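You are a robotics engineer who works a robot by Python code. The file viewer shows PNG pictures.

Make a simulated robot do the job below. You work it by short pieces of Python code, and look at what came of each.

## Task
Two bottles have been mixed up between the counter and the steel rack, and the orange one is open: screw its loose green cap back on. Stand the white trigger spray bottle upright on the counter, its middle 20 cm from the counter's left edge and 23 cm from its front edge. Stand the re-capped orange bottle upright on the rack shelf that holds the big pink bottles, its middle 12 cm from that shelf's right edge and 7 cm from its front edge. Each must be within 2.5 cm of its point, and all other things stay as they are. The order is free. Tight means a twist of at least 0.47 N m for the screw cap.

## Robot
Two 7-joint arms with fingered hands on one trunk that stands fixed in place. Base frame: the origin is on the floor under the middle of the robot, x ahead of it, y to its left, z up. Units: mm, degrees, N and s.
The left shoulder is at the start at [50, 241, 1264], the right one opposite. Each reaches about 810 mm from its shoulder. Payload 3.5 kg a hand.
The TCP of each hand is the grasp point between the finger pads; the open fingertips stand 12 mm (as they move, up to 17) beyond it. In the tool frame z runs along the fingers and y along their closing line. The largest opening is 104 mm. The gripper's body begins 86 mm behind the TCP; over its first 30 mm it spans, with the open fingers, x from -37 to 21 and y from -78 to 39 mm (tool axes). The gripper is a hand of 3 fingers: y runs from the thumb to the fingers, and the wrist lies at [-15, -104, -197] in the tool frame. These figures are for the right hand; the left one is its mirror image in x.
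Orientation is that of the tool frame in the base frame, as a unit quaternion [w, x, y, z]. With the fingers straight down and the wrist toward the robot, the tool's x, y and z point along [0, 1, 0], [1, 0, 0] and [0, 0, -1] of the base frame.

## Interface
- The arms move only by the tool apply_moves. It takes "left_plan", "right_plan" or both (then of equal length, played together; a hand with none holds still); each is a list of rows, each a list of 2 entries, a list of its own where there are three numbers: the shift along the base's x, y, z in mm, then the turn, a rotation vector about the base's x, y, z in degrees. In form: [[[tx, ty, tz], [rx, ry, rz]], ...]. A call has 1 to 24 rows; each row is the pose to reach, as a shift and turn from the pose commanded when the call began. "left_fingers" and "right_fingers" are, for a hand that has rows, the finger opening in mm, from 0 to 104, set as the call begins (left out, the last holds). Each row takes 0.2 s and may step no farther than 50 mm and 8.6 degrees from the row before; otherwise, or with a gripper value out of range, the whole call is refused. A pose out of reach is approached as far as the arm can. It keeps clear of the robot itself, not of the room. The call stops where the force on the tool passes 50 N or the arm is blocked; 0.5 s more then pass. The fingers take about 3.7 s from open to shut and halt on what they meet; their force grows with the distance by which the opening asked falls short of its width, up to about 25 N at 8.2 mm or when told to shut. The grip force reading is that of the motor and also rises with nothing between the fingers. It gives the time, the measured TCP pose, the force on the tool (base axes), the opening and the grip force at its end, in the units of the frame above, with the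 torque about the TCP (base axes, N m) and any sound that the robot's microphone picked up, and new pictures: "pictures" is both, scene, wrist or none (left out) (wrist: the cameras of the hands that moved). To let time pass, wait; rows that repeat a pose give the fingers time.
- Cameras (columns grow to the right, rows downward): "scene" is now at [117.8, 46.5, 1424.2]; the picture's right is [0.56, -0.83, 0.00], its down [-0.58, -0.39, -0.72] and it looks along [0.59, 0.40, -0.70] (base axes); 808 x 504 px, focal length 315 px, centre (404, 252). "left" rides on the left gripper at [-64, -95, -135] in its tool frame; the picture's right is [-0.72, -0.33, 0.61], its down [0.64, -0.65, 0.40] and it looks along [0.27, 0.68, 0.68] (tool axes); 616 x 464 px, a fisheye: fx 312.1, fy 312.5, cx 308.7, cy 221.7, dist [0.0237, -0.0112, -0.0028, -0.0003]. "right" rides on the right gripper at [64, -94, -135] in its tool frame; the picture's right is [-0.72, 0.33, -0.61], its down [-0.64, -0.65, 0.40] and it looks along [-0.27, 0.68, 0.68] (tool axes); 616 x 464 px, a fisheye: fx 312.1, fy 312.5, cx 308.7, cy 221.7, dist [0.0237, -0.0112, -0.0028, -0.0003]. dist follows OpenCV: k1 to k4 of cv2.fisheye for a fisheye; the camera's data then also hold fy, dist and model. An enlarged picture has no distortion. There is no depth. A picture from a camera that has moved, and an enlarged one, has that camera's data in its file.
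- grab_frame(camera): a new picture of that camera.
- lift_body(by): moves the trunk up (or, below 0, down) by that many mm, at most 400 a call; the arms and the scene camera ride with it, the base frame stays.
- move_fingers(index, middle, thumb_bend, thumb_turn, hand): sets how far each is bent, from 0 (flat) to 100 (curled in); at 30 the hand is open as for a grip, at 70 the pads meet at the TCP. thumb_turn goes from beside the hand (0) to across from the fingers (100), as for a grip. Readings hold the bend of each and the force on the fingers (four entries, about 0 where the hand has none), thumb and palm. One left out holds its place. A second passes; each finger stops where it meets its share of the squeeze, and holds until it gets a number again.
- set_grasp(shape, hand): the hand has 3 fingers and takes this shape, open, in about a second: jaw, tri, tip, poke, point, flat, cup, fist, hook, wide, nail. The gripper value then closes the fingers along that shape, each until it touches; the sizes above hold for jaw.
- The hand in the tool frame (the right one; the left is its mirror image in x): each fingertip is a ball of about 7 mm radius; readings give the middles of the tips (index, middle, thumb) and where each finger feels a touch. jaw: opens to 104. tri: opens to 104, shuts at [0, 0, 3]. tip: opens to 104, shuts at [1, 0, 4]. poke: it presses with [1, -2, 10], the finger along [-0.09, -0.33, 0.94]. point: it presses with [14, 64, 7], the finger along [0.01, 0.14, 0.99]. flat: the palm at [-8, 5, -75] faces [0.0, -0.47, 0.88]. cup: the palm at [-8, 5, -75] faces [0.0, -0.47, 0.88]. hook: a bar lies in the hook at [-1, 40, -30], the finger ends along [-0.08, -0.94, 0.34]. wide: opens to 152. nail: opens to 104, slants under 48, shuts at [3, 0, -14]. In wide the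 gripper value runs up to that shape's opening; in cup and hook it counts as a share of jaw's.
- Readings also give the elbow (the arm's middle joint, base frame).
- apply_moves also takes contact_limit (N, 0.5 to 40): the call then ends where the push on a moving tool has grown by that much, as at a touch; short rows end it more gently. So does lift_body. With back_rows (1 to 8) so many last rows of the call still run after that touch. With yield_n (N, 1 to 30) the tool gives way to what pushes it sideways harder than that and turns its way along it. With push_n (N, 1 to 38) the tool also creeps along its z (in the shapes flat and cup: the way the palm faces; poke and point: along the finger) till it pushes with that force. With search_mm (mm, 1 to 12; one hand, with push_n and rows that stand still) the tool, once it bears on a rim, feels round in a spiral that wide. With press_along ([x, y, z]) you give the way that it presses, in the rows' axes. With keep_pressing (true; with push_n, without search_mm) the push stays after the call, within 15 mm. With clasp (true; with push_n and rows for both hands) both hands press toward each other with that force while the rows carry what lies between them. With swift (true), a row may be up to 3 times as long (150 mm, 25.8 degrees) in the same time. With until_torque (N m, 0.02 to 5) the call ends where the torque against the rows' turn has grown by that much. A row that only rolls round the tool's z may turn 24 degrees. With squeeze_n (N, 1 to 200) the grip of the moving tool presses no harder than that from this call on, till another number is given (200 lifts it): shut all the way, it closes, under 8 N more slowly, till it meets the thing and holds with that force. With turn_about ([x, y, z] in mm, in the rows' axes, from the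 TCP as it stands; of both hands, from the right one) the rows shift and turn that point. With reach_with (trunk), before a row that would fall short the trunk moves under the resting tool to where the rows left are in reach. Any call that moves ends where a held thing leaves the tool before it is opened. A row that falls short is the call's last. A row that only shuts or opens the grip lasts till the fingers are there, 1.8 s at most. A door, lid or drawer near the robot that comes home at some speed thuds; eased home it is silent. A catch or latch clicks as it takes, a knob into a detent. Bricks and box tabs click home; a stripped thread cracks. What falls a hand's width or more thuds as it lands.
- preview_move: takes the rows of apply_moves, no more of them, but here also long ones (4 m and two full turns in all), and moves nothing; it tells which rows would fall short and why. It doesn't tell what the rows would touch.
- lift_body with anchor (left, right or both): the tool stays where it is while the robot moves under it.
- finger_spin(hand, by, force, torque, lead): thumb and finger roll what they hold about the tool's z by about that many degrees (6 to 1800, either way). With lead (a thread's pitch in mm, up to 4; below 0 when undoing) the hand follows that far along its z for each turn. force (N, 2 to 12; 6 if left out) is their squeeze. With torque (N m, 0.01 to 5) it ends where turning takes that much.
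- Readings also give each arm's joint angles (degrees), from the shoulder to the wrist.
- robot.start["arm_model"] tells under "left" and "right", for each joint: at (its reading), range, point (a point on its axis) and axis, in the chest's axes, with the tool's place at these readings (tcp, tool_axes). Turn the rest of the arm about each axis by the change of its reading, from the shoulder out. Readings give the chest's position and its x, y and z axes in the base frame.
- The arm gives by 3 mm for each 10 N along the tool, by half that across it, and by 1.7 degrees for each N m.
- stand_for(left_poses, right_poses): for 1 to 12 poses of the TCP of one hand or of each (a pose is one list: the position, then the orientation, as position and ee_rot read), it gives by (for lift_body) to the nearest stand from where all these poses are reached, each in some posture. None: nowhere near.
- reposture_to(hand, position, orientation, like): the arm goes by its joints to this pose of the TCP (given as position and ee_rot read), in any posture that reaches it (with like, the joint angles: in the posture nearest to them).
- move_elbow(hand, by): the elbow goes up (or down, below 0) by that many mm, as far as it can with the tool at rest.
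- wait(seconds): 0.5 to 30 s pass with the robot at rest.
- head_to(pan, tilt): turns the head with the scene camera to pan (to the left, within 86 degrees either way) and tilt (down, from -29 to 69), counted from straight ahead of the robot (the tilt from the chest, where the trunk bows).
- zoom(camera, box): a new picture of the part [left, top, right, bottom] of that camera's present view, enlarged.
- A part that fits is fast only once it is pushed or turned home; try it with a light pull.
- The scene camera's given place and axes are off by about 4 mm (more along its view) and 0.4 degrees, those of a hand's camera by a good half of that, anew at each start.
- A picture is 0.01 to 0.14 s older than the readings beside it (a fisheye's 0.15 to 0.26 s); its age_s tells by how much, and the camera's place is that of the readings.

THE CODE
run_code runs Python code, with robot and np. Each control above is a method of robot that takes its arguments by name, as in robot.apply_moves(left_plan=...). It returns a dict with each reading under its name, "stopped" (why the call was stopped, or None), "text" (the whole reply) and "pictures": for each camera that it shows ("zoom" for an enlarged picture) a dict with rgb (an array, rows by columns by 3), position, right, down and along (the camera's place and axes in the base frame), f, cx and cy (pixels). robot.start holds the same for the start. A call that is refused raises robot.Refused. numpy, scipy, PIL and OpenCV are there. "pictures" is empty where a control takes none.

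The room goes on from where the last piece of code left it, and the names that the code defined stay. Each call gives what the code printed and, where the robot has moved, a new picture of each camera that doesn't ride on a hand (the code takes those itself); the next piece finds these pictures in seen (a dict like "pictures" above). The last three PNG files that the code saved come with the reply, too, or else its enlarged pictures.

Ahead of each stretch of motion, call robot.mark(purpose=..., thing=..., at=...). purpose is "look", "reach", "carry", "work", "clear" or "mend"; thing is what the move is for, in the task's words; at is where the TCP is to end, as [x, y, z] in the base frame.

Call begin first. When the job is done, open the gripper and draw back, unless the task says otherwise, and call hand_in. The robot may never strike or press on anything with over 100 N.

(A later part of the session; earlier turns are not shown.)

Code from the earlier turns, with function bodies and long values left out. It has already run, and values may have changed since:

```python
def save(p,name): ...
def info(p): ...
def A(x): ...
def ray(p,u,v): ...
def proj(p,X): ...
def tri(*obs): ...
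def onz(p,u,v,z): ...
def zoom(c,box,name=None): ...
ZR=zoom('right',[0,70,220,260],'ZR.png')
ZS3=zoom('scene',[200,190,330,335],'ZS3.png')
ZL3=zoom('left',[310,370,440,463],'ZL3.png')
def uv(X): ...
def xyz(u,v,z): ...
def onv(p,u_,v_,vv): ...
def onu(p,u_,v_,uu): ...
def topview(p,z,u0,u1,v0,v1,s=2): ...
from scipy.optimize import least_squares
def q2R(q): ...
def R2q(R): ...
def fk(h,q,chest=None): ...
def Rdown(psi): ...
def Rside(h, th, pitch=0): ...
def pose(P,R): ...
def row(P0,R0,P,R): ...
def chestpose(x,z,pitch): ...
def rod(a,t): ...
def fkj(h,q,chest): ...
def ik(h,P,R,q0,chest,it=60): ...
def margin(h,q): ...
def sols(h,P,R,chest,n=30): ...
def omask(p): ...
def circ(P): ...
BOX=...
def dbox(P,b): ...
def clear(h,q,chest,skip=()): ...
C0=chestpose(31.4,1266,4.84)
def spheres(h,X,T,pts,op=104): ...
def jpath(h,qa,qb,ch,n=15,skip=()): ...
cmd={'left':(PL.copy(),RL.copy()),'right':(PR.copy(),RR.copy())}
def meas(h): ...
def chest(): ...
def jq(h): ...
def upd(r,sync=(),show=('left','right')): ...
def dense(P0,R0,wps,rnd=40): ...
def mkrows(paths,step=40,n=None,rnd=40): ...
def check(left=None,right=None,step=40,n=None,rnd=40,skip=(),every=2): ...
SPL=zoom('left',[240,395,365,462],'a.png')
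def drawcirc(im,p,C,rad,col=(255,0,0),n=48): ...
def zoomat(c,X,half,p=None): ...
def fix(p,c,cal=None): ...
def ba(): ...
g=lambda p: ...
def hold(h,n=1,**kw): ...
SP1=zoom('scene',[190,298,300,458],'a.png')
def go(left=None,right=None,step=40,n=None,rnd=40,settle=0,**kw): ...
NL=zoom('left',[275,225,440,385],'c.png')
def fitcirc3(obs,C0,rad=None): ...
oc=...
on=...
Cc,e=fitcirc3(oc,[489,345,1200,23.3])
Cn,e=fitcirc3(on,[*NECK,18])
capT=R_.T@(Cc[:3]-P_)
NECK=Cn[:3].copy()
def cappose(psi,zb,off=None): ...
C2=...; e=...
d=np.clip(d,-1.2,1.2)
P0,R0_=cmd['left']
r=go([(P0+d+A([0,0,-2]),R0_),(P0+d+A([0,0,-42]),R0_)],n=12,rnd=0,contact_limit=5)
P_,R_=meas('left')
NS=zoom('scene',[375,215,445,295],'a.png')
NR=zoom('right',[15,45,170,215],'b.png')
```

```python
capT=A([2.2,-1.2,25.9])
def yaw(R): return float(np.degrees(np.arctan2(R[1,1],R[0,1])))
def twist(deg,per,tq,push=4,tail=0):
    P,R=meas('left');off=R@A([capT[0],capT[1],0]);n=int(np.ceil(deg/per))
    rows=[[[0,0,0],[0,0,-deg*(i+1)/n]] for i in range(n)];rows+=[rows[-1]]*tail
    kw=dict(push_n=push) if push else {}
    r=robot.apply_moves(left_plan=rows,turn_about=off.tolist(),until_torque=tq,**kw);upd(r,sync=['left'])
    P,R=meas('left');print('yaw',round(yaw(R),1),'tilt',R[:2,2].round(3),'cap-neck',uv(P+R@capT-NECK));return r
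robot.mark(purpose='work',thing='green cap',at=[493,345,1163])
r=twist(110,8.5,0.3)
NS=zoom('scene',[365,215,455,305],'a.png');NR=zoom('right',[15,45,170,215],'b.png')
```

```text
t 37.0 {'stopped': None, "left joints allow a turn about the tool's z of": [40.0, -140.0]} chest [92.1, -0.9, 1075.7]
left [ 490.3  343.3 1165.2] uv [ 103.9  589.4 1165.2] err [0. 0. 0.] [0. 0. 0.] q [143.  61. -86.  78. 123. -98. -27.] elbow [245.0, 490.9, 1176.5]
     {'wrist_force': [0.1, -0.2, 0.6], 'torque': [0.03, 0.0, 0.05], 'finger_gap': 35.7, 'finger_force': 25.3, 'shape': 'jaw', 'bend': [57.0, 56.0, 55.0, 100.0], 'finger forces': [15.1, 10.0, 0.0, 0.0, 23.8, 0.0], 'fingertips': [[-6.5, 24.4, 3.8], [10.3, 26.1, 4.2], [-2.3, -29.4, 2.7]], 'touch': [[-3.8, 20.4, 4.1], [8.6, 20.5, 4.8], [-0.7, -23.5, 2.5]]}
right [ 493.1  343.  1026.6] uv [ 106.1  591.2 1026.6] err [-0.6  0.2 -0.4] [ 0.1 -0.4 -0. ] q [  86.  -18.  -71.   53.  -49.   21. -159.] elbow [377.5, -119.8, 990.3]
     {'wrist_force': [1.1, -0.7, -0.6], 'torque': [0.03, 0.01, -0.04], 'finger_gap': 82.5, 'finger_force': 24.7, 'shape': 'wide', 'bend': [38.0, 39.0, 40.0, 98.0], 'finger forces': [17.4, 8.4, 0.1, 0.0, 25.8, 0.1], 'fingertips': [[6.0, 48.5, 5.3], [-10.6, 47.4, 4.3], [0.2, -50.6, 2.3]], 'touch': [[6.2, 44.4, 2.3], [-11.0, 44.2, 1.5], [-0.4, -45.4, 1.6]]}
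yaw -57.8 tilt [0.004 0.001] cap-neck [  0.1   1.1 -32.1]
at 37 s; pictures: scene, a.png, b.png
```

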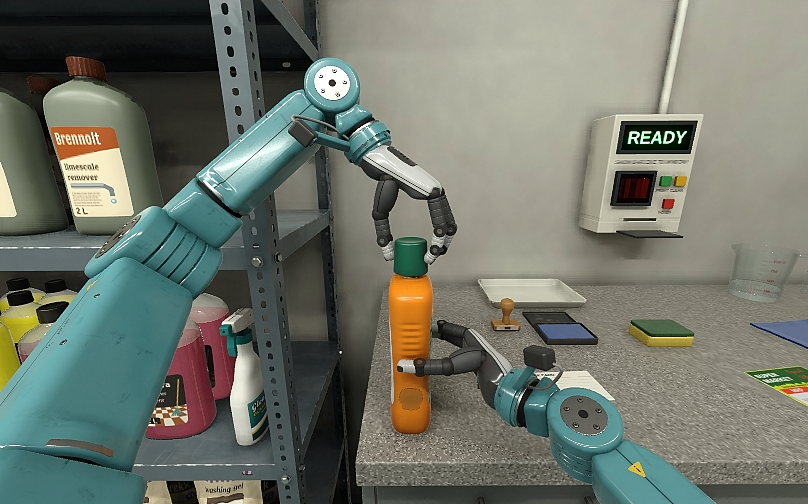

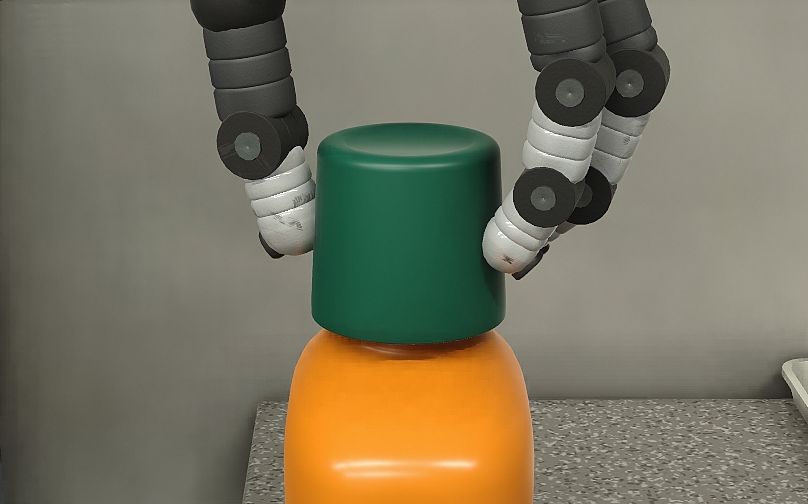

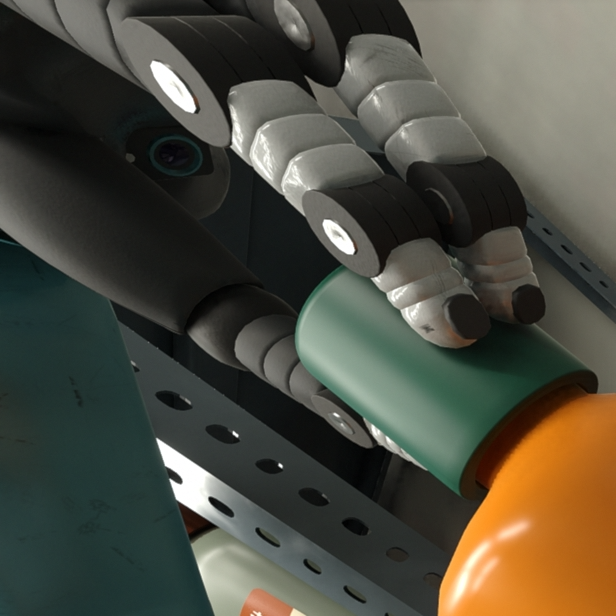

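```python
def regrip(to=52):
    r=robot.apply_moves(left_plan=[[[0,0,0],[0,0,0]]],left_fingers=60);upd(r,sync=['left'],show=[])
    P,R=meas('left');off=R@A([capT[0],capT[1],0]);deg=to-yaw(R)
    for f in (np.cumsum([.5,1,1,1,1,1,.8,.4])/6.7,np.arange(1,14)/13):
        try:
            r=robot.apply_moves(left_plan=[[[0,0,0],[0,0,float(deg*x)]] for x in f],turn_about=off.tolist());break
        except robot.Refused as ex: print(ex)
    upd(r,sync=['left'],show=[])
    P,R=meas('left');e=P+R@capT-NECK;print('yaw',round(yaw(R),1),'tilt',R[:2,2].round(3),'cap-neck',uv(e))
    assert not r['stopped'] and np.linalg.norm(e[:2])<3.5
    return hold('left',1,left_fingers=0)
regrip()
r=twist(110,8.5,0.3)
NS=zoom('scene',[365,215,455,305],'a.png')
```

```text
t 38.4 {'stopped': None, "left joints allow a turn about the tool's z of": [40.0, -140.0]} chest [92.3, -0.8, 1075.7]
t 40.6 {'stopped': None, "left joints allow a turn about the tool's z of": [150.0, -30.0]} chest [92.5, -0.8, 1075.3]
yaw 52.1 tilt [0.005 0.002] cap-neck [  0.3   2.1 -34.8]
t 42.3 {'stopped': None, "left joints allow a turn about the tool's z of": [150.0, -30.0]} chest [92.5, -0.8, 1075.3]
left [ 494.9  345.4 1162.2] uv [ 105.7  594.2 1162.2] err [ 0.1 -0.2 -0.3] [ 0.   0.1 -0.1] q [ 159.   50. -104.   98.   88. -115.   86.] elbow [241.8, 451.7, 1237.6]
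     {'wrist_force': [0.4, -0.8, 0.4], 'mean force': [0.11, -0.03, -0.2], 'torque': [0.05, 0.01, -0.01], 'finger_gap': 34.4, 'finger_force': 25.2, 'shape': 'jaw', 'bend': [57.0, 57.0, 55.0, 100.0], 'finger forces': [14.4, 9.1, 0.0, 0.1, 23.6, 0.1], 'fingertips': [[-7.1, 23.6, 4.2], [10.8, 24.1, 4.2], [0.0, -30.1, 2.8]], 'touch': [[-4.7, 21.2, 4.2], [10.3, 20.2, 3.7], [0.2, -25.4, 3.1]]}
t 45.4 {'stopped': None, "left joints allow a turn about the tool's z of": [40.0, -140.0]} chest [92.2, -1.1, 1075.3]
left [ 490.1  342.4 1162.1] uv [ 104.4  588.7 1162.1] err [0. 0. 0.] [0. 0. 0.] q [140.  61. -82.  78. 122. -99. -27.] elbow [247.1, 493.7, 1173.0]
     {'wrist_force': [-2.5, -2.0, 4.5], 'torque': [-0.08, -0.03, 0.06], 'finger_gap': 34.5, 'finger_force': 24.4, 'shape': 'jaw', 'bend': [57.0, 57.0, 55.0, 100.0], 'finger forces': [16.1, 9.8, 0.0, 0.0, 25.0, 0.1], 'fingertips': [[-7.1, 23.6, 4.2], [10.8, 24.1, 4.2], [-0.2, -28.2, 3.0]], 'touch': [[-5.1, 20.2, 3.8], [9.8, 19.5, 4.1], [0.1, -24.3, 2.6]]}
right [ 493.2  342.9 1026.6] uv [ 106.3  591.2 1026.6] err [-0.5  0.1 -0.4] [-0.  -0.4  0. ] q [  86.  -18.  -72.   53.  -49.   21. -159.] elbow [379.8, -122.1, 986.5]
     {'wrist_force': [-0.2, 1.0, 0.0], 'torque': [-0.03, 0.03, -0.04], 'finger_gap': 81.8, 'finger_force': 25.0, 'shape': 'wide', 'bend': [38.0, 38.0, 41.0, 98.0], 'finger forces': [17.7, 8.4, 0.0, 0.0, 24.9, 0.0], 'fingertips': [[4.6, 49.3, 4.2], [-10.6, 47.4, 4.3], [0.2, -50.6, 2.3]], 'touch': [[6.0, 45.5, 1.9], [-10.5, 44.2, 3.4], [0.2, -44.7, 1.8]]}
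yaw -58.4 tilt [0.004 0.001] cap-neck [  0.6   0.3 -35.2]
at 45 s; pictures: scene, a.png
```

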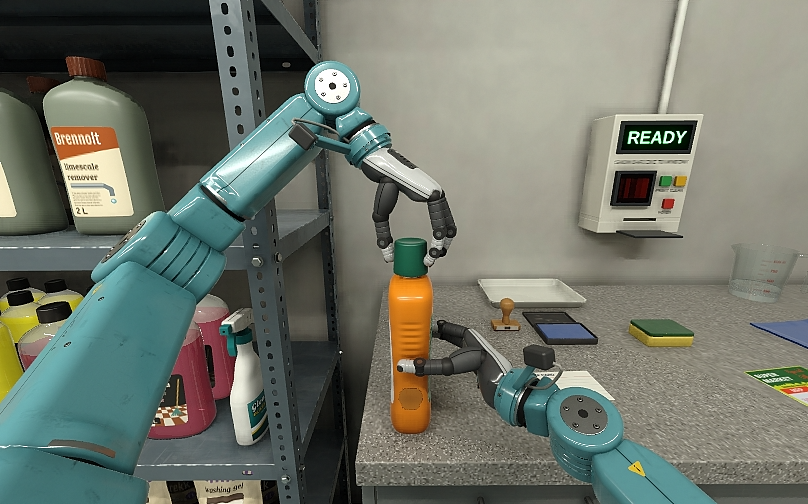

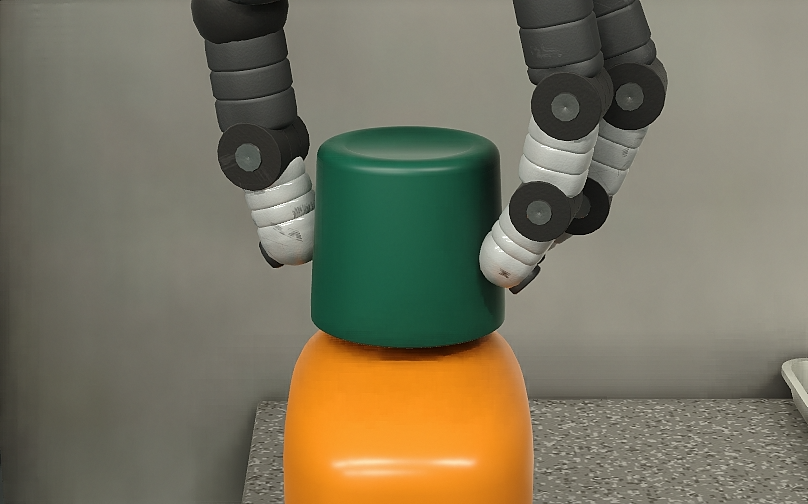

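```python
def regrip(to=52,zrel=-33):
    r=robot.apply_moves(left_plan=[[[0,0,1],[0,0,0]]],left_fingers=60);upd(r,sync=['left'],show=[])
    if r['left_finger_gap']<54: r=robot.apply_moves(left_plan=[[[0,0,0],[0,0,0]]],left_fingers=60);upd(r,sync=['left'],show=[])
    assert r['left_finger_gap']>50
    P,R=meas('left');off=R@A([capT[0],capT[1],0]);deg=to-yaw(R);sh=A([0,0,NECK[2]+zrel-(P+R@capT)[2]])
    f=np.cumsum([.5,1,1,1,1,1,.8,.4])/6.7
    r=robot.apply_moves(left_plan=[[(sh*x).tolist(),[0,0,float(deg*x)]] for x in f],turn_about=off.tolist())
def regrip(to=52,dz=3):
    r=robot.apply_moves(left_plan=[[[0,0,0],[0,0,0]]],left_fingers=60);upd(r,sync=['left'],show=[])
    P,R=meas('left');off=R@A([capT[0],capT[1],0]);deg=to-yaw(R)
    for f in (np.cumsum([.5,1,1,1,1,1,.8,.4])/6.7,np.arange(1,15)/14):
        try:
            r=robot.apply_moves(left_plan=[[[0,0,float(dz*x)],[0,0,float(deg*x)]] for x in f],turn_about=off.tolist());break
        except robot.Refused as ex: print(ex)
    upd(r,sync=['left'],show=[])
    P,R=meas('left');e=P+R@capT-NECK;print('yaw',round(yaw(R),1),'tilt',R[:2,2].round(3),'cap-neck',uv(e))
    assert not r['stopped'] and np.linalg.norm(e[:2])<3.5
    return hold('left',1,left_fingers=0)
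regrip()
r=twist(110,5.5,0.3)
NS=zoom('scene',[365,215,455,305],'a.png')
```

```text
t 47.2 {'stopped': None, "left joints allow a turn about the tool's z of": [40.0, -140.0]} chest [92.4, -0.8, 1075.3]
t 49.2 {'stopped': None, "left joints allow a turn about the tool's z of": [150.0, -30.0]} chest [92.4, -0.9, 1075.5]
yaw 52.6 tilt [ 0.003 -0.003] cap-neck [  0.9   2.6 -33.1]
t 50.9 {'stopped': None, "left joints allow a turn about the tool's z of": [150.0, -30.0]} chest [92.4, -0.9, 1075.5]
left [ 494.4  346.1 1162.8] uv [ 104.9  594.3 1162.8] err [-1.2  0.4 -1.4] [ 0.   0.1 -0.3] q [ 158.   50. -104.   98.   88. -116.   87.] elbow [243.8, 456.1, 1237.6]
     {'wrist_force': [-0.1, -0.7, -0.5], 'mean force': [-0.1, -0.34, 0.04], 'torque': [0.01, 0.01, 0.03], 'finger_gap': 36.0, 'finger_force': 17.5, 'shape': 'jaw', 'bend': [57.0, 57.0, 55.0, 100.0], 'finger forces': [14.3, 8.0, 0.1, 0.0, 22.9, 0.1], 'fingertips': [[-6.3, 24.3, 3.9], [10.0, 23.9, 4.3], [-0.3, -30.3, 2.8]], 'touch': [[-5.3, 20.4, 4.3], [9.6, 19.9, 4.3], [1.5, -24.7, 2.0]]}
t 55.3 {'stopped': None, "left joints allow a turn about the tool's z of": [40.0, -140.0]} chest [92.0, -1.1, 1075.6]
left [ 490.8  342.6 1162. ] uv [ 104.8  589.3 1162. ] err [0. 0. 0.] [0. 0. 0.] q [140.  62. -82.  79. 122. -99. -26.] elbow [247.0, 489.7, 1170.4]
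     {'wrist_force': [-0.8, -3.4, 5.7], 'torque': [-0.03, 0.02, 0.04], 'finger_gap': 34.9, 'finger_force': 24.6, 'shape': 'jaw', 'bend': [57.0, 57.0, 55.0, 100.0], 'finger forces': [16.0, 10.2, 0.0, 0.1, 24.6, 0.0], 'fingertips': [[-6.3, 24.3, 3.9], [10.0, 23.9, 4.3], [0.0, -29.1, 2.5]], 'touch': [[-5.2, 19.7, 3.9], [9.8, 20.3, 4.1], [1.3, -25.4, 2.9]]}
right [ 493.   343.1 1026.6] uv [ 106.   591.2 1026.6] err [-0.7  0.3 -0.4] [-0.1 -0.4 -0. ] q [  86.  -18.  -71.   53.  -49.   21. -159.] elbow [379.6, -122.1, 988.0]
     {'wrist_force': [0.6, 1.2, -0.2], 'torque': [-0.04, 0.05, -0.05], 'finger_gap': 82.4, 'finger_force': 24.9, 'shape': 'wide', 'bend': [38.0, 38.0, 41.0, 98.0], 'finger forces': [16.8, 9.2, 0.0, 0.1, 24.9, 0.1], 'fingertips': [[5.6, 49.0, 3.6], [-11.0, 48.0, 4.0], [0.2, -50.6, 2.3]], 'touch': [[6.7, 45.4, 2.1], [-10.7, 44.1, 3.8], [-0.6, -44.9, 2.0]]}
yaw -57.6 tilt [0.006 0.002] cap-neck [  1.    1.  -35.3]
at 55 s; pictures: scene, a.png
```

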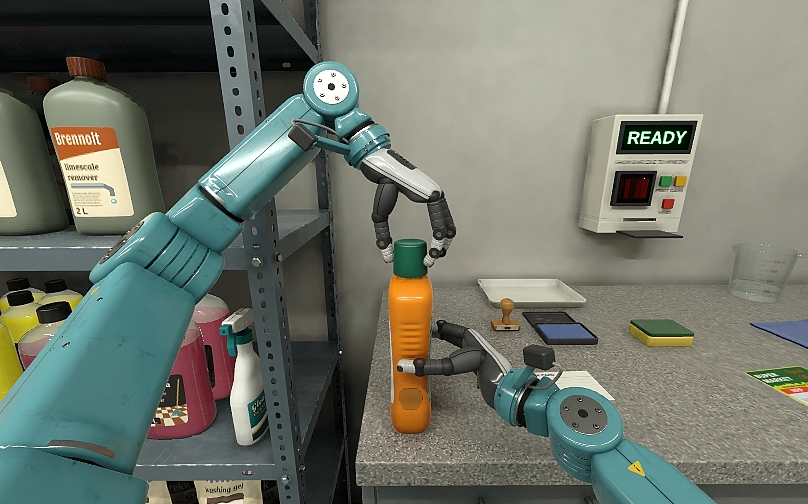

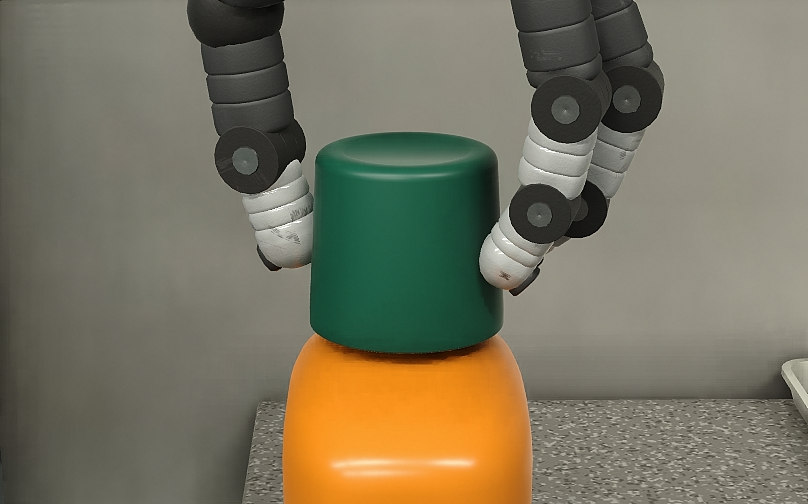

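```python
capT=A([2.0,-2.0,25.9])
regrip(dz=3)
r=twist(110,5.5,0.3)
NS=zoom('scene',[365,215,455,305],'a.png')
```

```text
t 57.1 {'stopped': None, "left joints allow a turn about the tool's z of": [40.0, -140.0]} chest [92.4, -0.8, 1075.5]
t 59.1 {'stopped': None, "left joints allow a turn about the tool's z of": [150.0, -30.0]} chest [92.3, -0.7, 1075.8]
yaw 52.2 tilt [ 0.001 -0.003] cap-neck [ -1.3   3.6 -34.7]
Traceback (most recent call last):
  File "code43", line 2, in <module>
    regrip(dz=3)
    ~~~~~~^^^^^^
  File "code42", line 17, in regrip
    assert not r['stopped'] and np.linalg.norm(e[:2])<3.5
           ^^^^^^^^^^^^^^^^^^^^^^^^^^^^^^^^^^^^^^^^^^^^^^
AssertionError
at 59 s; pictures: scene
```

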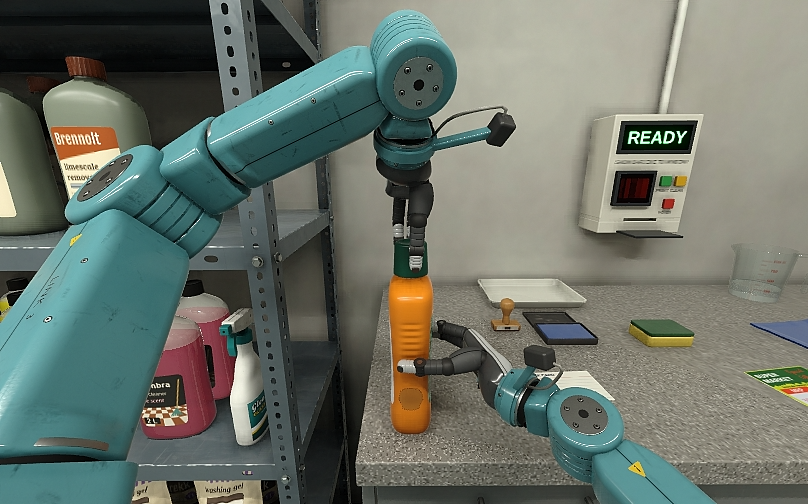

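```python
r=robot.apply_moves(left_plan=[[xyz(1.5,-2.3,1.5).tolist(),[0,0,0]]],left_fingers=0);upd(r,sync=['left'],show=['left'])
if r['left_finger_force']<15: r=hold('left',1,left_fingers=0)
P,R=meas('left');print(uv(P+R@capT-NECK))
if min(r['left_finger forces'][4],r['left_finger_force'])>15:
    r=twist(110,5.5,0.3)
NS=zoom('scene',[365,215,455,305],'a.png')
```

```text
t 59.8 {'stopped': None, "left joints allow a turn about the tool's z of": [150.0, -30.0]} chest [92.4, -0.8, 1075.7]
left [ 492.8  344.7 1163.9] uv [ 104.7  592.2 1163.9] err [0. 0. 0.] [0. 0. 0.] q [ 158.   50. -104.   98.   88. -116.   86.] elbow [244.8, 454.4, 1241.2]
     {'wrist_force': [0.5, -0.4, 0.6], 'torque': [0.02, 0.02, -0.02], 'finger_gap': 47.7, 'finger_force': 0.0, 'shape': 'jaw', 'bend': [51.0, 53.0, 50.0, 100.0], 'finger forces': [0.1, 0.0, 0.1, 0.0, 0.0, 0.1], 'fingertips': [[-5.6, 30.7, 4.3], [11.3, 30.3, 4.6], [0.8, -32.1, 3.0]]}
t 60.5 {'stopped': None, "left joints allow a turn about the tool's z of": [150.0, -30.0]} chest [92.5, -0.8, 1075.7]
left [ 493.1  344.7 1163.5] uv [ 104.9  592.4 1163.5] err [ 0.3  0.  -0.4] [ 0.  -0.  -0.1] q [ 158.   50. -104.   98.   88. -116.   86.] elbow [244.8, 453.6, 1238.5]
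     {'wrist_force': [1.5, -0.4, 0.9], 'mean force': [0.71, 0.69, 0.43], 'torque': [0.08, 0.0, -0.01], 'finger_gap': 38.4, 'finger_force': 17.4, 'shape': 'jaw', 'bend': [56.0, 56.0, 55.0, 100.0], 'finger forces': [11.0, 6.7, 0.0, 0.0, 16.9, 0.1], 'fingertips': [[-6.2, 24.9, 3.4], [11.8, 25.7, 3.5], [0.2, -29.1, 2.6]], 'touch': [[-4.6, 21.7, 3.6], [10.7, 20.4, 3.4], [-0.3, -24.3, 3.3]]}
[  0.1  -0.6 -33.8]
t 65.3 {'stopped': 'stopped in row 20 (left hand): the torque grew by the amount asked; the commanded pose is now the measured one', "left joints allow a turn about the tool's z of": [40.0, -140.0], 'stopped in row 20 (left hand)': 'the torque grew by the amount asked; the commanded pose is now the measured one'} chest [92.3, -0.8, 1075.7]
left [ 490.2  344.2 1161.3] uv [ 103.2  590.  1161.3] err [0. 0. 0.] [0. 0. 0.] q [140.  62. -81.  79. 121. -99. -25.] elbow [249.7, 493.4, 1172.7]
     {'wrist_force': [1.2, 1.3, 0.6], 'torque': [0.08, 0.05, 0.34], 'finger_gap': 35.8, 'finger_force': 24.8, 'shape': 'jaw', 'bend': [57.0, 57.0, 55.0, 100.0], 'finger forces': [14.8, 8.7, 0.0, 0.0, 25.4, 0.1], 'fingertips': [[-5.7, 23.9, 3.6], [10.9, 24.9, 3.9], [-2.1, -28.0, 2.7]], 'touch': [[-5.1, 20.8, 4.1], [10.0, 19.7, 4.8], [-0.8, -24.1, 2.7]]}
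right [ 493.5  342.7 1026.2] uv [ 106.6  591.3 1026.2] err [-0.2 -0.1 -0.8] [ 0.1 -0.5 -0.7] q [  86.  -17.  -72.   54.  -50.   20. -158.] elbow [379.6, -126.5, 986.6]
     {'wrist_force': [-1.6, -1.8, 1.0], 'torque': [0.0, -0.04, -0.25], 'finger_gap': 82.9, 'finger_force': 25.0, 'shape': 'wide', 'bend': [38.0, 38.0, 40.0, 98.0], 'finger forces': [15.9, 7.7, 0.0, 0.0, 26.4, 0.1], 'fingertips': [[5.9, 48.9, 3.9], [-11.0, 48.0, 4.0], [1.5, -49.9, 2.7]], 'touch': [[5.7, 44.8, 2.0], [-10.1, 43.9, 3.9], [1.1, -44.1, 1.4]]}
yaw -56.9 tilt [0.01  0.003] cap-neck [ -1.4   1.7 -36. ]
at 65 s; pictures: scene, a.png
```

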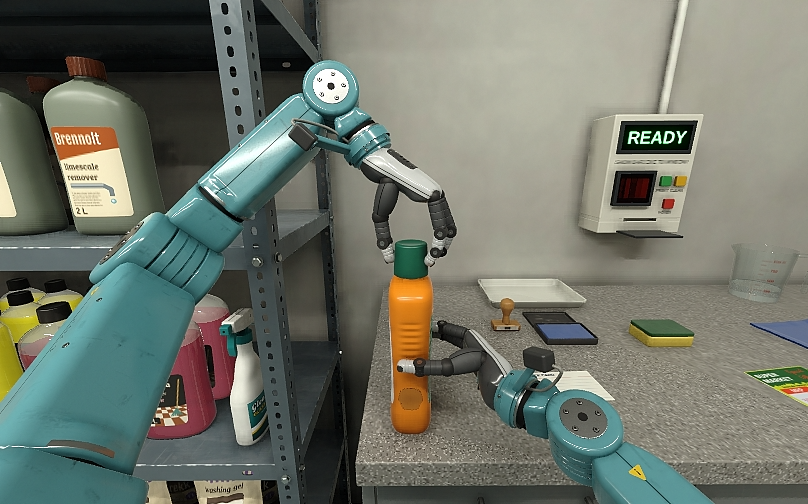

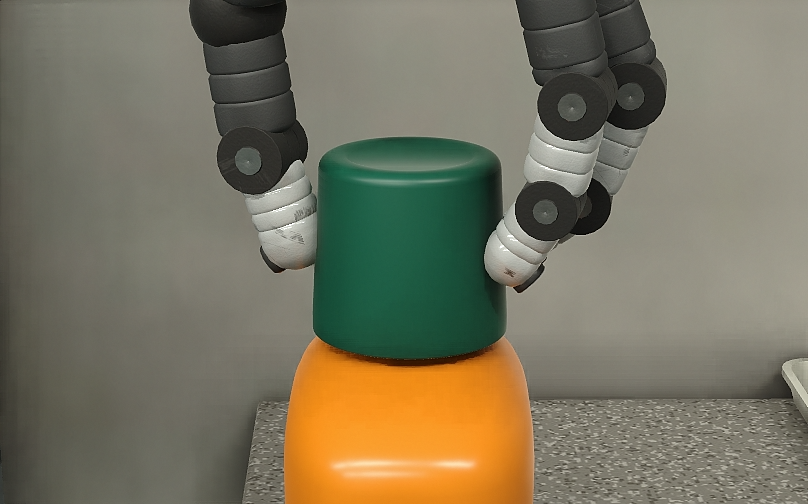

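```python
r=twist(20,2,0.3,push=0)
NS=zoom('scene',[345,225,475,440],'a.png')
```

```text
t 67.9 {'stopped': 'stopped in row 7 (left hand): the torque grew by the amount asked; the commanded pose is now the measured one', "left joints allow a turn about the tool's z of": [30.0, -150.0], 'stopped in row 7 (left hand)': 'the torque grew by the amount asked; the commanded pose is now the measured one'} chest [92.3, -0.8, 1075.7]
left [ 490.1  344.2 1161.1] uv [ 103.2  589.9 1161.1] err [0. 0. 0.] [0. 0. 0.] q [ 137.   59.  -79.   74.  125. -103.  -36.] elbow [259.7, 485.8, 1173.4]
     {'wrist_force': [1.4, 0.8, -0.2], 'torque': [0.02, 0.01, 0.5], 'finger_gap': 35.9, 'finger_force': 24.1, 'shape': 'jaw', 'bend': [57.0, 57.0, 55.0, 100.0], 'finger forces': [13.9, 10.0, 0.1, 0.1, 26.8, 0.0], 'fingertips': [[-6.4, 25.7, 4.2], [12.3, 25.5, 2.9], [-0.5, -28.2, 3.2]], 'touch': [[-4.9, 21.0, 4.7], [11.4, 20.5, 3.6], [-0.7, -24.1, 2.4]]}
right [ 493.1  342.1 1026.5] uv [ 106.8  590.6 1026.5] err [-0.6 -0.7 -0.5] [ 0.  -0.7 -2. ] q [  86.  -16.  -74.   56.  -50.   17. -156.] elbow [381.3, -129.1, 992.6]
     {'wrist_force': [-2.6, -3.4, 0.2], 'torque': [-0.01, 0.03, -0.52], 'finger_gap': 83.0, 'finger_force': 25.0, 'shape': 'wide', 'bend': [38.0, 39.0, 40.0, 98.0], 'finger forces': [14.9, 7.6, 0.1, 0.0, 26.2, 0.0], 'fingertips': [[6.0, 47.6, 4.0], [-11.0, 48.0, 4.0], [1.5, -49.9, 2.7]], 'touch': [[5.8, 44.6, 1.8], [-10.8, 42.5, 3.9], [0.7, -45.7, 1.4]]}
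yaw -68.0 tilt [ 0.01 -0.  ] cap-neck [ -0.9   1.9 -36.2]
at 68 s; pictures: scene, a.png
```

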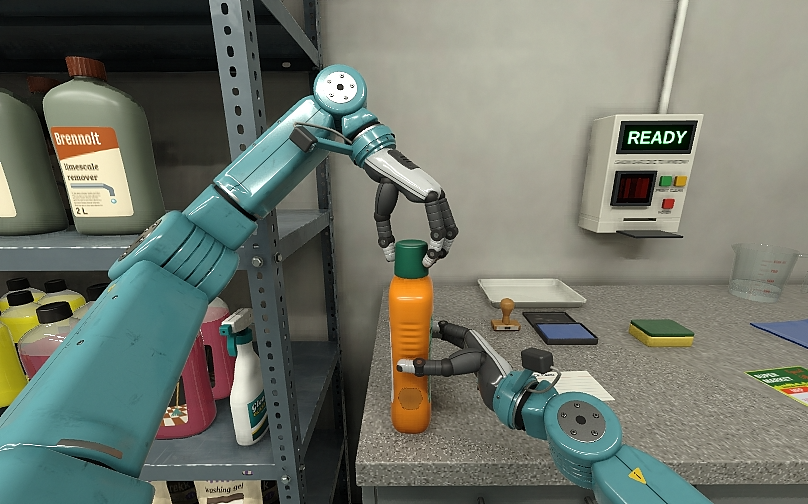

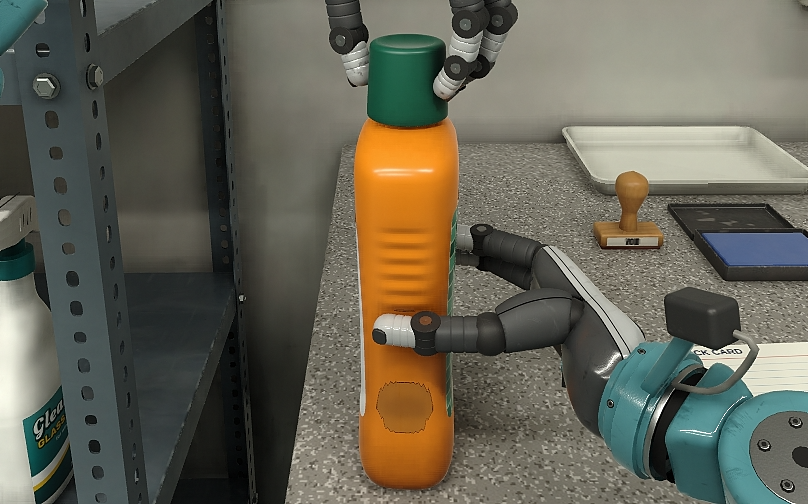

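```python
r=twist(6,1.5,0.16,push=0,tail=1)
```

```text
t 69.0 {'stopped': 'stopped in row 4 (left hand): the torque grew by the amount asked; the commanded pose is now the measured one', "left joints allow a turn about the tool's z of": [20.0, -150.0], 'stopped in row 4 (left hand)': 'the torque grew by the amount asked; the commanded pose is now the measured one'} chest [92.2, -0.9, 1075.8]
left [ 491.1  344.1 1161. ] uv [ 103.9  590.6 1161. ] err [0. 0. 0.] [0. 0. 0.] q [ 136.   58.  -78.   72.  125. -105.  -38.] elbow [261.5, 481.6, 1172.0]
     {'wrist_force': [2.1, 0.9, -1.1], 'torque': [0.0, 0.01, 0.58], 'finger_gap': 35.5, 'finger_force': 25.2, 'shape': 'jaw', 'bend': [56.0, 56.0, 55.0, 100.0], 'finger forces': [12.8, 10.3, 0.0, 0.0, 26.0, 0.0], 'fingertips': [[-7.7, 24.7, 3.4], [11.2, 25.1, 4.3], [-0.2, -28.9, 3.2]], 'touch': [[-5.6, 20.3, 3.7], [10.5, 20.5, 4.4], [1.0, -22.9, 3.9]]}
right [ 494.6  343.8 1026.5] uv [ 106.6  592.8 1026.5] err [ 0.9  1.  -0.5] [ 0.1 -0.6 -3.1] q [  87.  -16.  -75.   57.  -51.   15. -155.] elbow [381.5, -129.5, 991.5]
     {'wrist_force': [-2.3, -2.4, 0.0], 'torque': [-0.03, 0.0, -0.55], 'finger_gap': 83.0, 'finger_force': 25.0, 'shape': 'wide', 'bend': [38.0, 39.0, 40.0, 98.0], 'finger forces': [15.0, 7.6, 0.0, 0.0, 26.1, 0.0], 'fingertips': [[6.0, 47.6, 4.0], [-11.0, 48.0, 4.0], [1.5, -49.9, 2.7]], 'touch': [[6.5, 45.1, 1.7], [-11.1, 42.7, 4.3], [0.1, -44.9, 1.0]]}
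yaw -70.3 tilt [ 0.01 -0.  ] cap-neck [ -0.    2.6 -36.3]
at 69 s; pictures: scene
```

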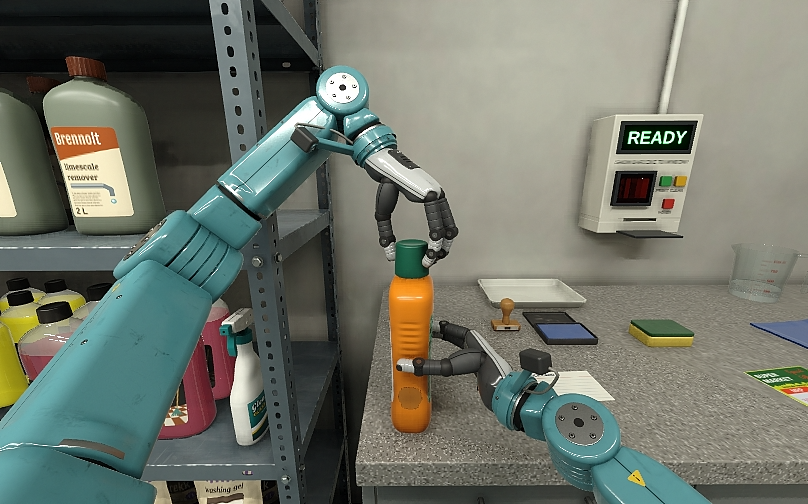

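```python
SP1f=fix(SP1,'s');ZS3f=fix(ZS3,'s');ZL3f=fix(ZL3,'l');SPLf=fix(SPL,'l')
SP2=zoom('scene',[190,298,300,458],'a.png')
for n,o in dict(nozzle=[(SP1f,337,107),(ZS3f,260,140),(ZL3f,184,332)],labtop=[(SP1f,411,333),(ZS3f,376,299),(ZL3f,320,250),(SPLf,420,302)],labbot=[(SP1f,429,452),(ZS3f,413,376),(ZL3f,378,237),(SPLf,510,279)],
   slotback=[(SP1f,403,31),(ZS3f,281,49)],backbolt=[(SP1f,706,170),(ZS3f,566,102),(fix(ZR,'r'),75,151)],collar=[(SP1f,401,136),(ZS3f,310,141)]).items():
    X,e=tri(*o);print(n,uv(X),e)
print('left silhouette on v=730',[uv(onv(SP1f,*q,725)).tolist() for q in [(380,185),(371,240),(357,315),(365,380),(379,450)]])
print('base',[uv(onz(SP1f,*q,735)).tolist() for q in [(385,461),(405,466),(435,460),(470,428)]])
for th,pit in ((20,0),(20,15)):
  for nm,P,t in (('pre',xyz(-265,600,870),th),('grasp',xyz(-224,738,865),th),('pass',xyz(100,465,1075),45),('place',xyz(231,735,1040),th)):
    s=[x for x in sols('left',P,Rside('left',t,pit),C0,24) if x[1][1]<90]
    print(th,pit,nm)
    for x in s[:4]: print('    ',round(x[0]),x[1].round(),x[2][3].round(),clear('left',x[1],C0))
```

```text
nozzle [-223.2  683.1  995.9] [1.1, 0.9, 0.5]
labtop [-207.   691.5  838.6] [1.4, 1.1, 0.7, 0.7]
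labbot [-208.5  693.8  746.8] [1.1, 1.3, 0.6, 0.7]
slotback [-222.5  762.  1005.7] [0.0, 0.0]
backbolt [-106.  1063.1  711.5] [1.3, 1.3, 0.9]
collar [-225.   746.8  940.7] [0.1, 0.1]
left silhouette on v=730 [[-230.2, 725.0, 919.7], [-241.3, 725.0, 880.5], [-258.2, 725.0, 824.8], [-260.3, 725.0, 774.4], [-259.1, 725.0, 717.7]]
base [[-240.1, 699.8, 735.0], [-225.4, 696.0, 735.0], [-208.3, 700.5, 735.0], [-196.4, 725.4, 735.0]]
20 0 pre
     33 [ -33.   19.   17.   89.  -90.  -52. -137.] [-102.  347. 1025.] (70, 'finger', 'pink')
     27 [ -30.   54.  -26.   89.  -56.  -88. -125.] [ -35.  477. 1095.] (70, 'finger', 'pink')
     25 [-29.  55. -29.  89. 125.  90.  56.] [ -28.  482. 1098.] (70, 'finger', 'pink')
     17 [ -16.   63.  -51.   89.  -44.  -98. -117.] [  13.  500. 1112.] (70, 'finger', 'pink')
20 0 grasp
     55 [-8. 32.  6. 65. 98. 49. 42.] [  22.  403. 1010.] (15, 'finger', 'post')
     43 [  -3.   51.  -29.   65.  -55.  -68. -129.] [  48.  465. 1060.] (15, 'finger', 'post')
     41 [-3. 18. 29. 65. 73. 34. 43.] [ 36. 348. 981.] (15, 'finger', 'post')
     40 [   5.   56.  -49.   65.  -44.  -75. -124.] [  70.  481. 1080.] (15, 'finger', 'post')
20 0 pass
     7 [ -1.  30. -45. 137. -74. -93. 160.] [ 45. 375. 992.] (22, 'finger', 'orange')
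     7 [   8.   36.  -55.  137.  -70. -103.  164.] [  83.  402. 1009.] (22, 'finger', 'orange')
     7 [ -5.  26. -40. 137. -76. -87. 159.] [ 25. 357. 985.] (22, 'finger', 'orange')
     7 [-14.  13. -29. 137. -80. -71. 155.] [-23. 297. 976.] (22, 'finger', 'orange')
20 0 place
     31 [ 52.   8. -39.  47. 122.  83.   5.] [ 287.  264. 1075.] (33, 'fore', 'orange')
     30 [ 51.   7. -38.  47. 120.  83.   5.] [ 286.  262. 1074.] (33, 'fore', 'orange')
     20 [ 59.  14. -64.  47. 144.  91.  12.] [ 302.  288. 1101.] (23, 'fore', 'orange')
     10 [  65.   16.  -80.   47.  -21.  -94. -162.] [ 313.  295. 1121.] (17, 'fore', 'orange')
20 15 pre
     21 [ -15.   74.  -56.  102.  -31.  -94. -125.] [  31.  525. 1161.] (70, 'finger', 'pink')
     19 [  -3.   76.  -71.  102.  -28.  -96. -121.] [  47.  527. 1164.] (70, 'finger', 'pink')
     9 [-11. -14.  60. 102.  -5.  -4.  93.] [-19. 193. 974.] (71, 'finger', 'pink')
     9 [-11. -14.  61. 102.   5.  -4.  83.] [-16. 191. 973.] (70, 'finger', 'pink')
20 15 grasp
     37 [ -5.  14.  36.  80. 115.  25. -11.] [ 23. 333. 977.] (14, 'finger', 'post')
     37 [-16.  37.   8.  80. 127.  48.  12.] [  -4.  428. 1032.] (14, 'finger', 'post')
     36 [ -4.  13.  38.  80. 114.  23. -13.] [ 28. 326. 974.] (14, 'finger', 'post')
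     27 [  5.   4.  52.  80. 119.  11. -33.] [ 68. 285. 965.] (14, 'finger', 'post')
20 15 pass
     0 [-16.  -4. -23. 144. -69. -67. 124.] [-32. 211. 975.] (21, 'finger', 'orange')
     0 [-23. -23. -15. 144. -68. -46. 115.] [ -52.  117. 1008.] (21, 'finger', 'orange')
     0 [  13.   34.  -52.  144.  -57. -111.  146.] [ 104.  392. 1007.] (21, 'finger', 'orange')
     0 [-23. -23. -15. 144. -68. -47. 115.] [ -52.  117. 1008.] (21, 'finger', 'orange')
20 15 place
     28 [ 52.  10. -37.  57. 135.  87. -14.] [ 289.  277. 1079.] (27, 'fore', 'orange')
     21 [ 55.  13. -46.  57. 143.  91. -11.] [ 295.  291. 1091.] (22, 'fore', 'orange')
     18 [ 57.  14. -49.  57. 146.  91.  -9.] [ 297.  295. 1095.] (21, 'fore', 'orange')
     14 [  93.   14. -133.   57.   40.  -90. -152.] [ 348.  293. 1233.] (10, 'fore', 'orange')
at 69 s; pictures: a.png
```

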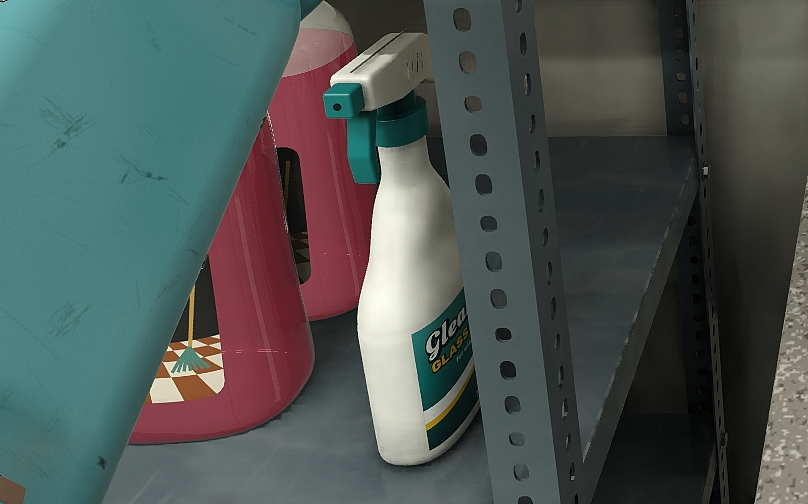

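```python
robot.mark(purpose='clear',thing='orange bottle',at=[480,335,1225])
r=robot.apply_moves(left_plan=[[[0,0,0],[0,0,2]],[[0,0,0],[0,0,2]]],left_fingers=92);upd(r,sync=['left'])
r=robot.apply_moves(right_plan=[[[0,0,0],[0,0,0]]],left_plan=[[[0,0,0],[0,0,0]]],right_fingers=116,left_fingers=92);upd(r,sync=['left','right'])
assert r['right_finger_gap']>108 and r['left_finger_gap']>60
BOX['neck']=((79,128),(568,616),(1135,1178));BOX['orange']=((75,131),(541,643),(908,1138));BOX['counter']=((31,2000),(505,1130),(0,908))
Rg=Rside('right',-78);P0,_=meas('right');PLc,RLc=meas('left')
Rw=[(P0-Rg[:,2]*110,Rg),(A([480,-120,1030]),Rside('right',-55))]
Lw=[(PLc+A([0,0,55]),Rdown(-62)),(A([470,325,1235]),Rdown(-20))]
check(Lw,Rw,step=44,skip=('neck',),every=3)
```

```text
t 69.8 {'stopped': None, "left joints allow a turn about the tool's z of": [20.0, -150.0]} chest [92.3, -0.7, 1075.7]
left [ 491.   344.1 1161.1] uv [ 103.9  590.5 1161.1] err [0. 0. 0.] [0. 0. 0.] q [ 137.   59.  -78.   72.  125. -104.  -37.] elbow [261.5, 482.8, 1173.5]
     {'wrist_force': [-1.0, -0.1, -0.5], 'torque': [0.02, 0.0, 0.02], 'finger_gap': 42.7, 'finger_force': 0.1, 'shape': 'jaw', 'bend': [54.0, 53.0, 54.0, 100.0], 'finger forces': [0.0, 0.1, 0.1, 0.0, 0.1, 0.0], 'fingertips': [[-6.1, 27.8, 3.7], [11.4, 28.1, 4.5], [-0.9, -31.2, 3.1]]}
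right [ 494.6  343.8 1026.5] uv [ 106.6  592.8 1026.5] err [ 0.9  1.  -0.5] [ 0.1 -0.6 -2.5] q [  86.  -16.  -74.   56.  -50.   16. -156.] elbow [379.2, -128.4, 989.9]
     {'wrist_force': [0.7, 1.2, -1.1], 'torque': [-0.03, -0.03, -0.04], 'finger_gap': 83.1, 'finger_force': 25.2, 'shape': 'wide', 'bend': [38.0, 38.0, 41.0, 98.0], 'finger forces': [17.6, 8.3, 0.0, 0.1, 25.0, 0.0], 'fingertips': [[6.4, 49.2, 4.5], [-11.0, 48.0, 4.0], [1.5, -49.9, 2.7]], 'touch': [[5.8, 45.6, 2.6], [-11.7, 44.8, 4.3], [1.3, -45.9, 2.2]]}
t 71.2 {'stopped': None, "left joints allow a turn about the tool's z of": [20.0, -150.0], "right joints allow a turn about the tool's z of": [50.0, -10.0]} chest [92.3, -0.8, 1075.7]
left [ 491.1  344.  1161.1] uv [ 104.   590.5 1161.1] err [0. 0. 0.] [0. 0. 0.] q [ 137.   58.  -78.   72.  125. -104.  -37.] elbow [261.5, 482.8, 1173.5]
     {'wrist_force': [0.1, 1.1, 0.3], 'mean force': [0.07, 0.0, 0.08], 'torque': [-0.02, 0.0, 0.01], 'finger_gap': 92.5, 'finger_force': 0.0, 'shape': 'jaw', 'bend': [34.0, 35.0, 35.0, 98.0], 'finger forces': [0.1, 0.0, 0.0, 0.0, 0.0, 0.0], 'fingertips': [[-5.9, 53.3, 4.0], [10.6, 53.0, 4.2], [0.1, -54.8, 2.8]]}
right [ 495.4  343.5 1025.4] uv [ 107.4  593.2 1025.4] err [0. 0. 0.] [0. 0. 0.] q [  86.  -16.  -74.   56.  -50.   17. -156.] elbow [382.5, -130.4, 989.8]
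     {'wrist_force': [-0.1, 0.6, -0.5], 'mean force': [0.53, 0.51, 0.15], 'torque': [0.0, 0.0, -0.01], 'finger_gap': 114.7, 'finger_force': 0.1, 'shape': 'wide', 'bend': [28.0, 27.0, 16.0, 98.0], 'finger forces': [0.0, 0.1, 0.1, 0.0, 0.1, 0.0], 'fingertips': [[5.2, 63.7, -0.5], [-11.2, 65.3, 1.2], [0.6, -65.5, -0.9]]}
rows 14 every row is in reach
left fingertips at the last pose, as now bent (base frame): [[518.0, 301.0, 1232.0], [524.0, 317.0, 1232.0], [419.0, 343.0, 1233.0]]
right fingertips at the last pose, as now bent (base frame): [[542.0, -109.0, 1037.0], [543.0, -108.0, 1020.0], [415.0, -132.0, 1031.0]]
  left 0 [ 104.  590. 1171.] [ 138.   58.  -78.   71.  124. -105.  -36.] 0 (19, 'fore', 'post')
  left 3 [ 104.  588. 1216.] [ 144.   54.  -79.   66.  121. -107.  -27.] 0 (32, 'fore', 'post')
  left 6 [ 103.  579. 1224.] [ 148.   56.  -80.   73.  117. -104.  -13.] 0 (43, 'fore', 'post')
  left 9 [ 103.  571. 1229.] [ 151.   57.  -82.   79.  112. -102.    2.] 0 (60, 'fore', 'post')
  left 12 [ 103.  563. 1234.] [ 154.   57.  -84.   84.  107. -102.   14.] 0 (76, 'fore', 'post')
  left 13 [ 102.  562. 1235.] [ 154.   57.  -84.   84.  107. -103.   16.] 0 (78, 'fore', 'post')
  right 0 [ 123.  590. 1025.] [  86.  -15.  -72.   57.  -50.   19. -157.] 0 (-8, 'finger', 'orange')
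  right 3 [ 224.  553. 1026.] [  84.   -0.  -68.   65.  -48.   28. -158.] 0 (70, 'wrist', 'counter')
  right 6 [ 292.  454. 1027.] [  85.   27.  -75.   97.  -51.   13. -145.] 0 (104, 'finger', 'counter')
  right 9 [ 359.  354. 1029.] [  81.   51.  -72.  116.  -50.    9. -143.] 0 (141, 'finger', 'counter')
  right 12 [ 418.  265. 1030.] [  59.   69.  -49.  125.  -38.   16. -155.] 0 (211, 'finger', 'counter')
  right 13 [ 424.  255. 1030.] [  55.   71.  -45.  125.  -35.   16. -158.] 0 (220, 'finger', 'counter')
at 71 s; pictures: scene
```

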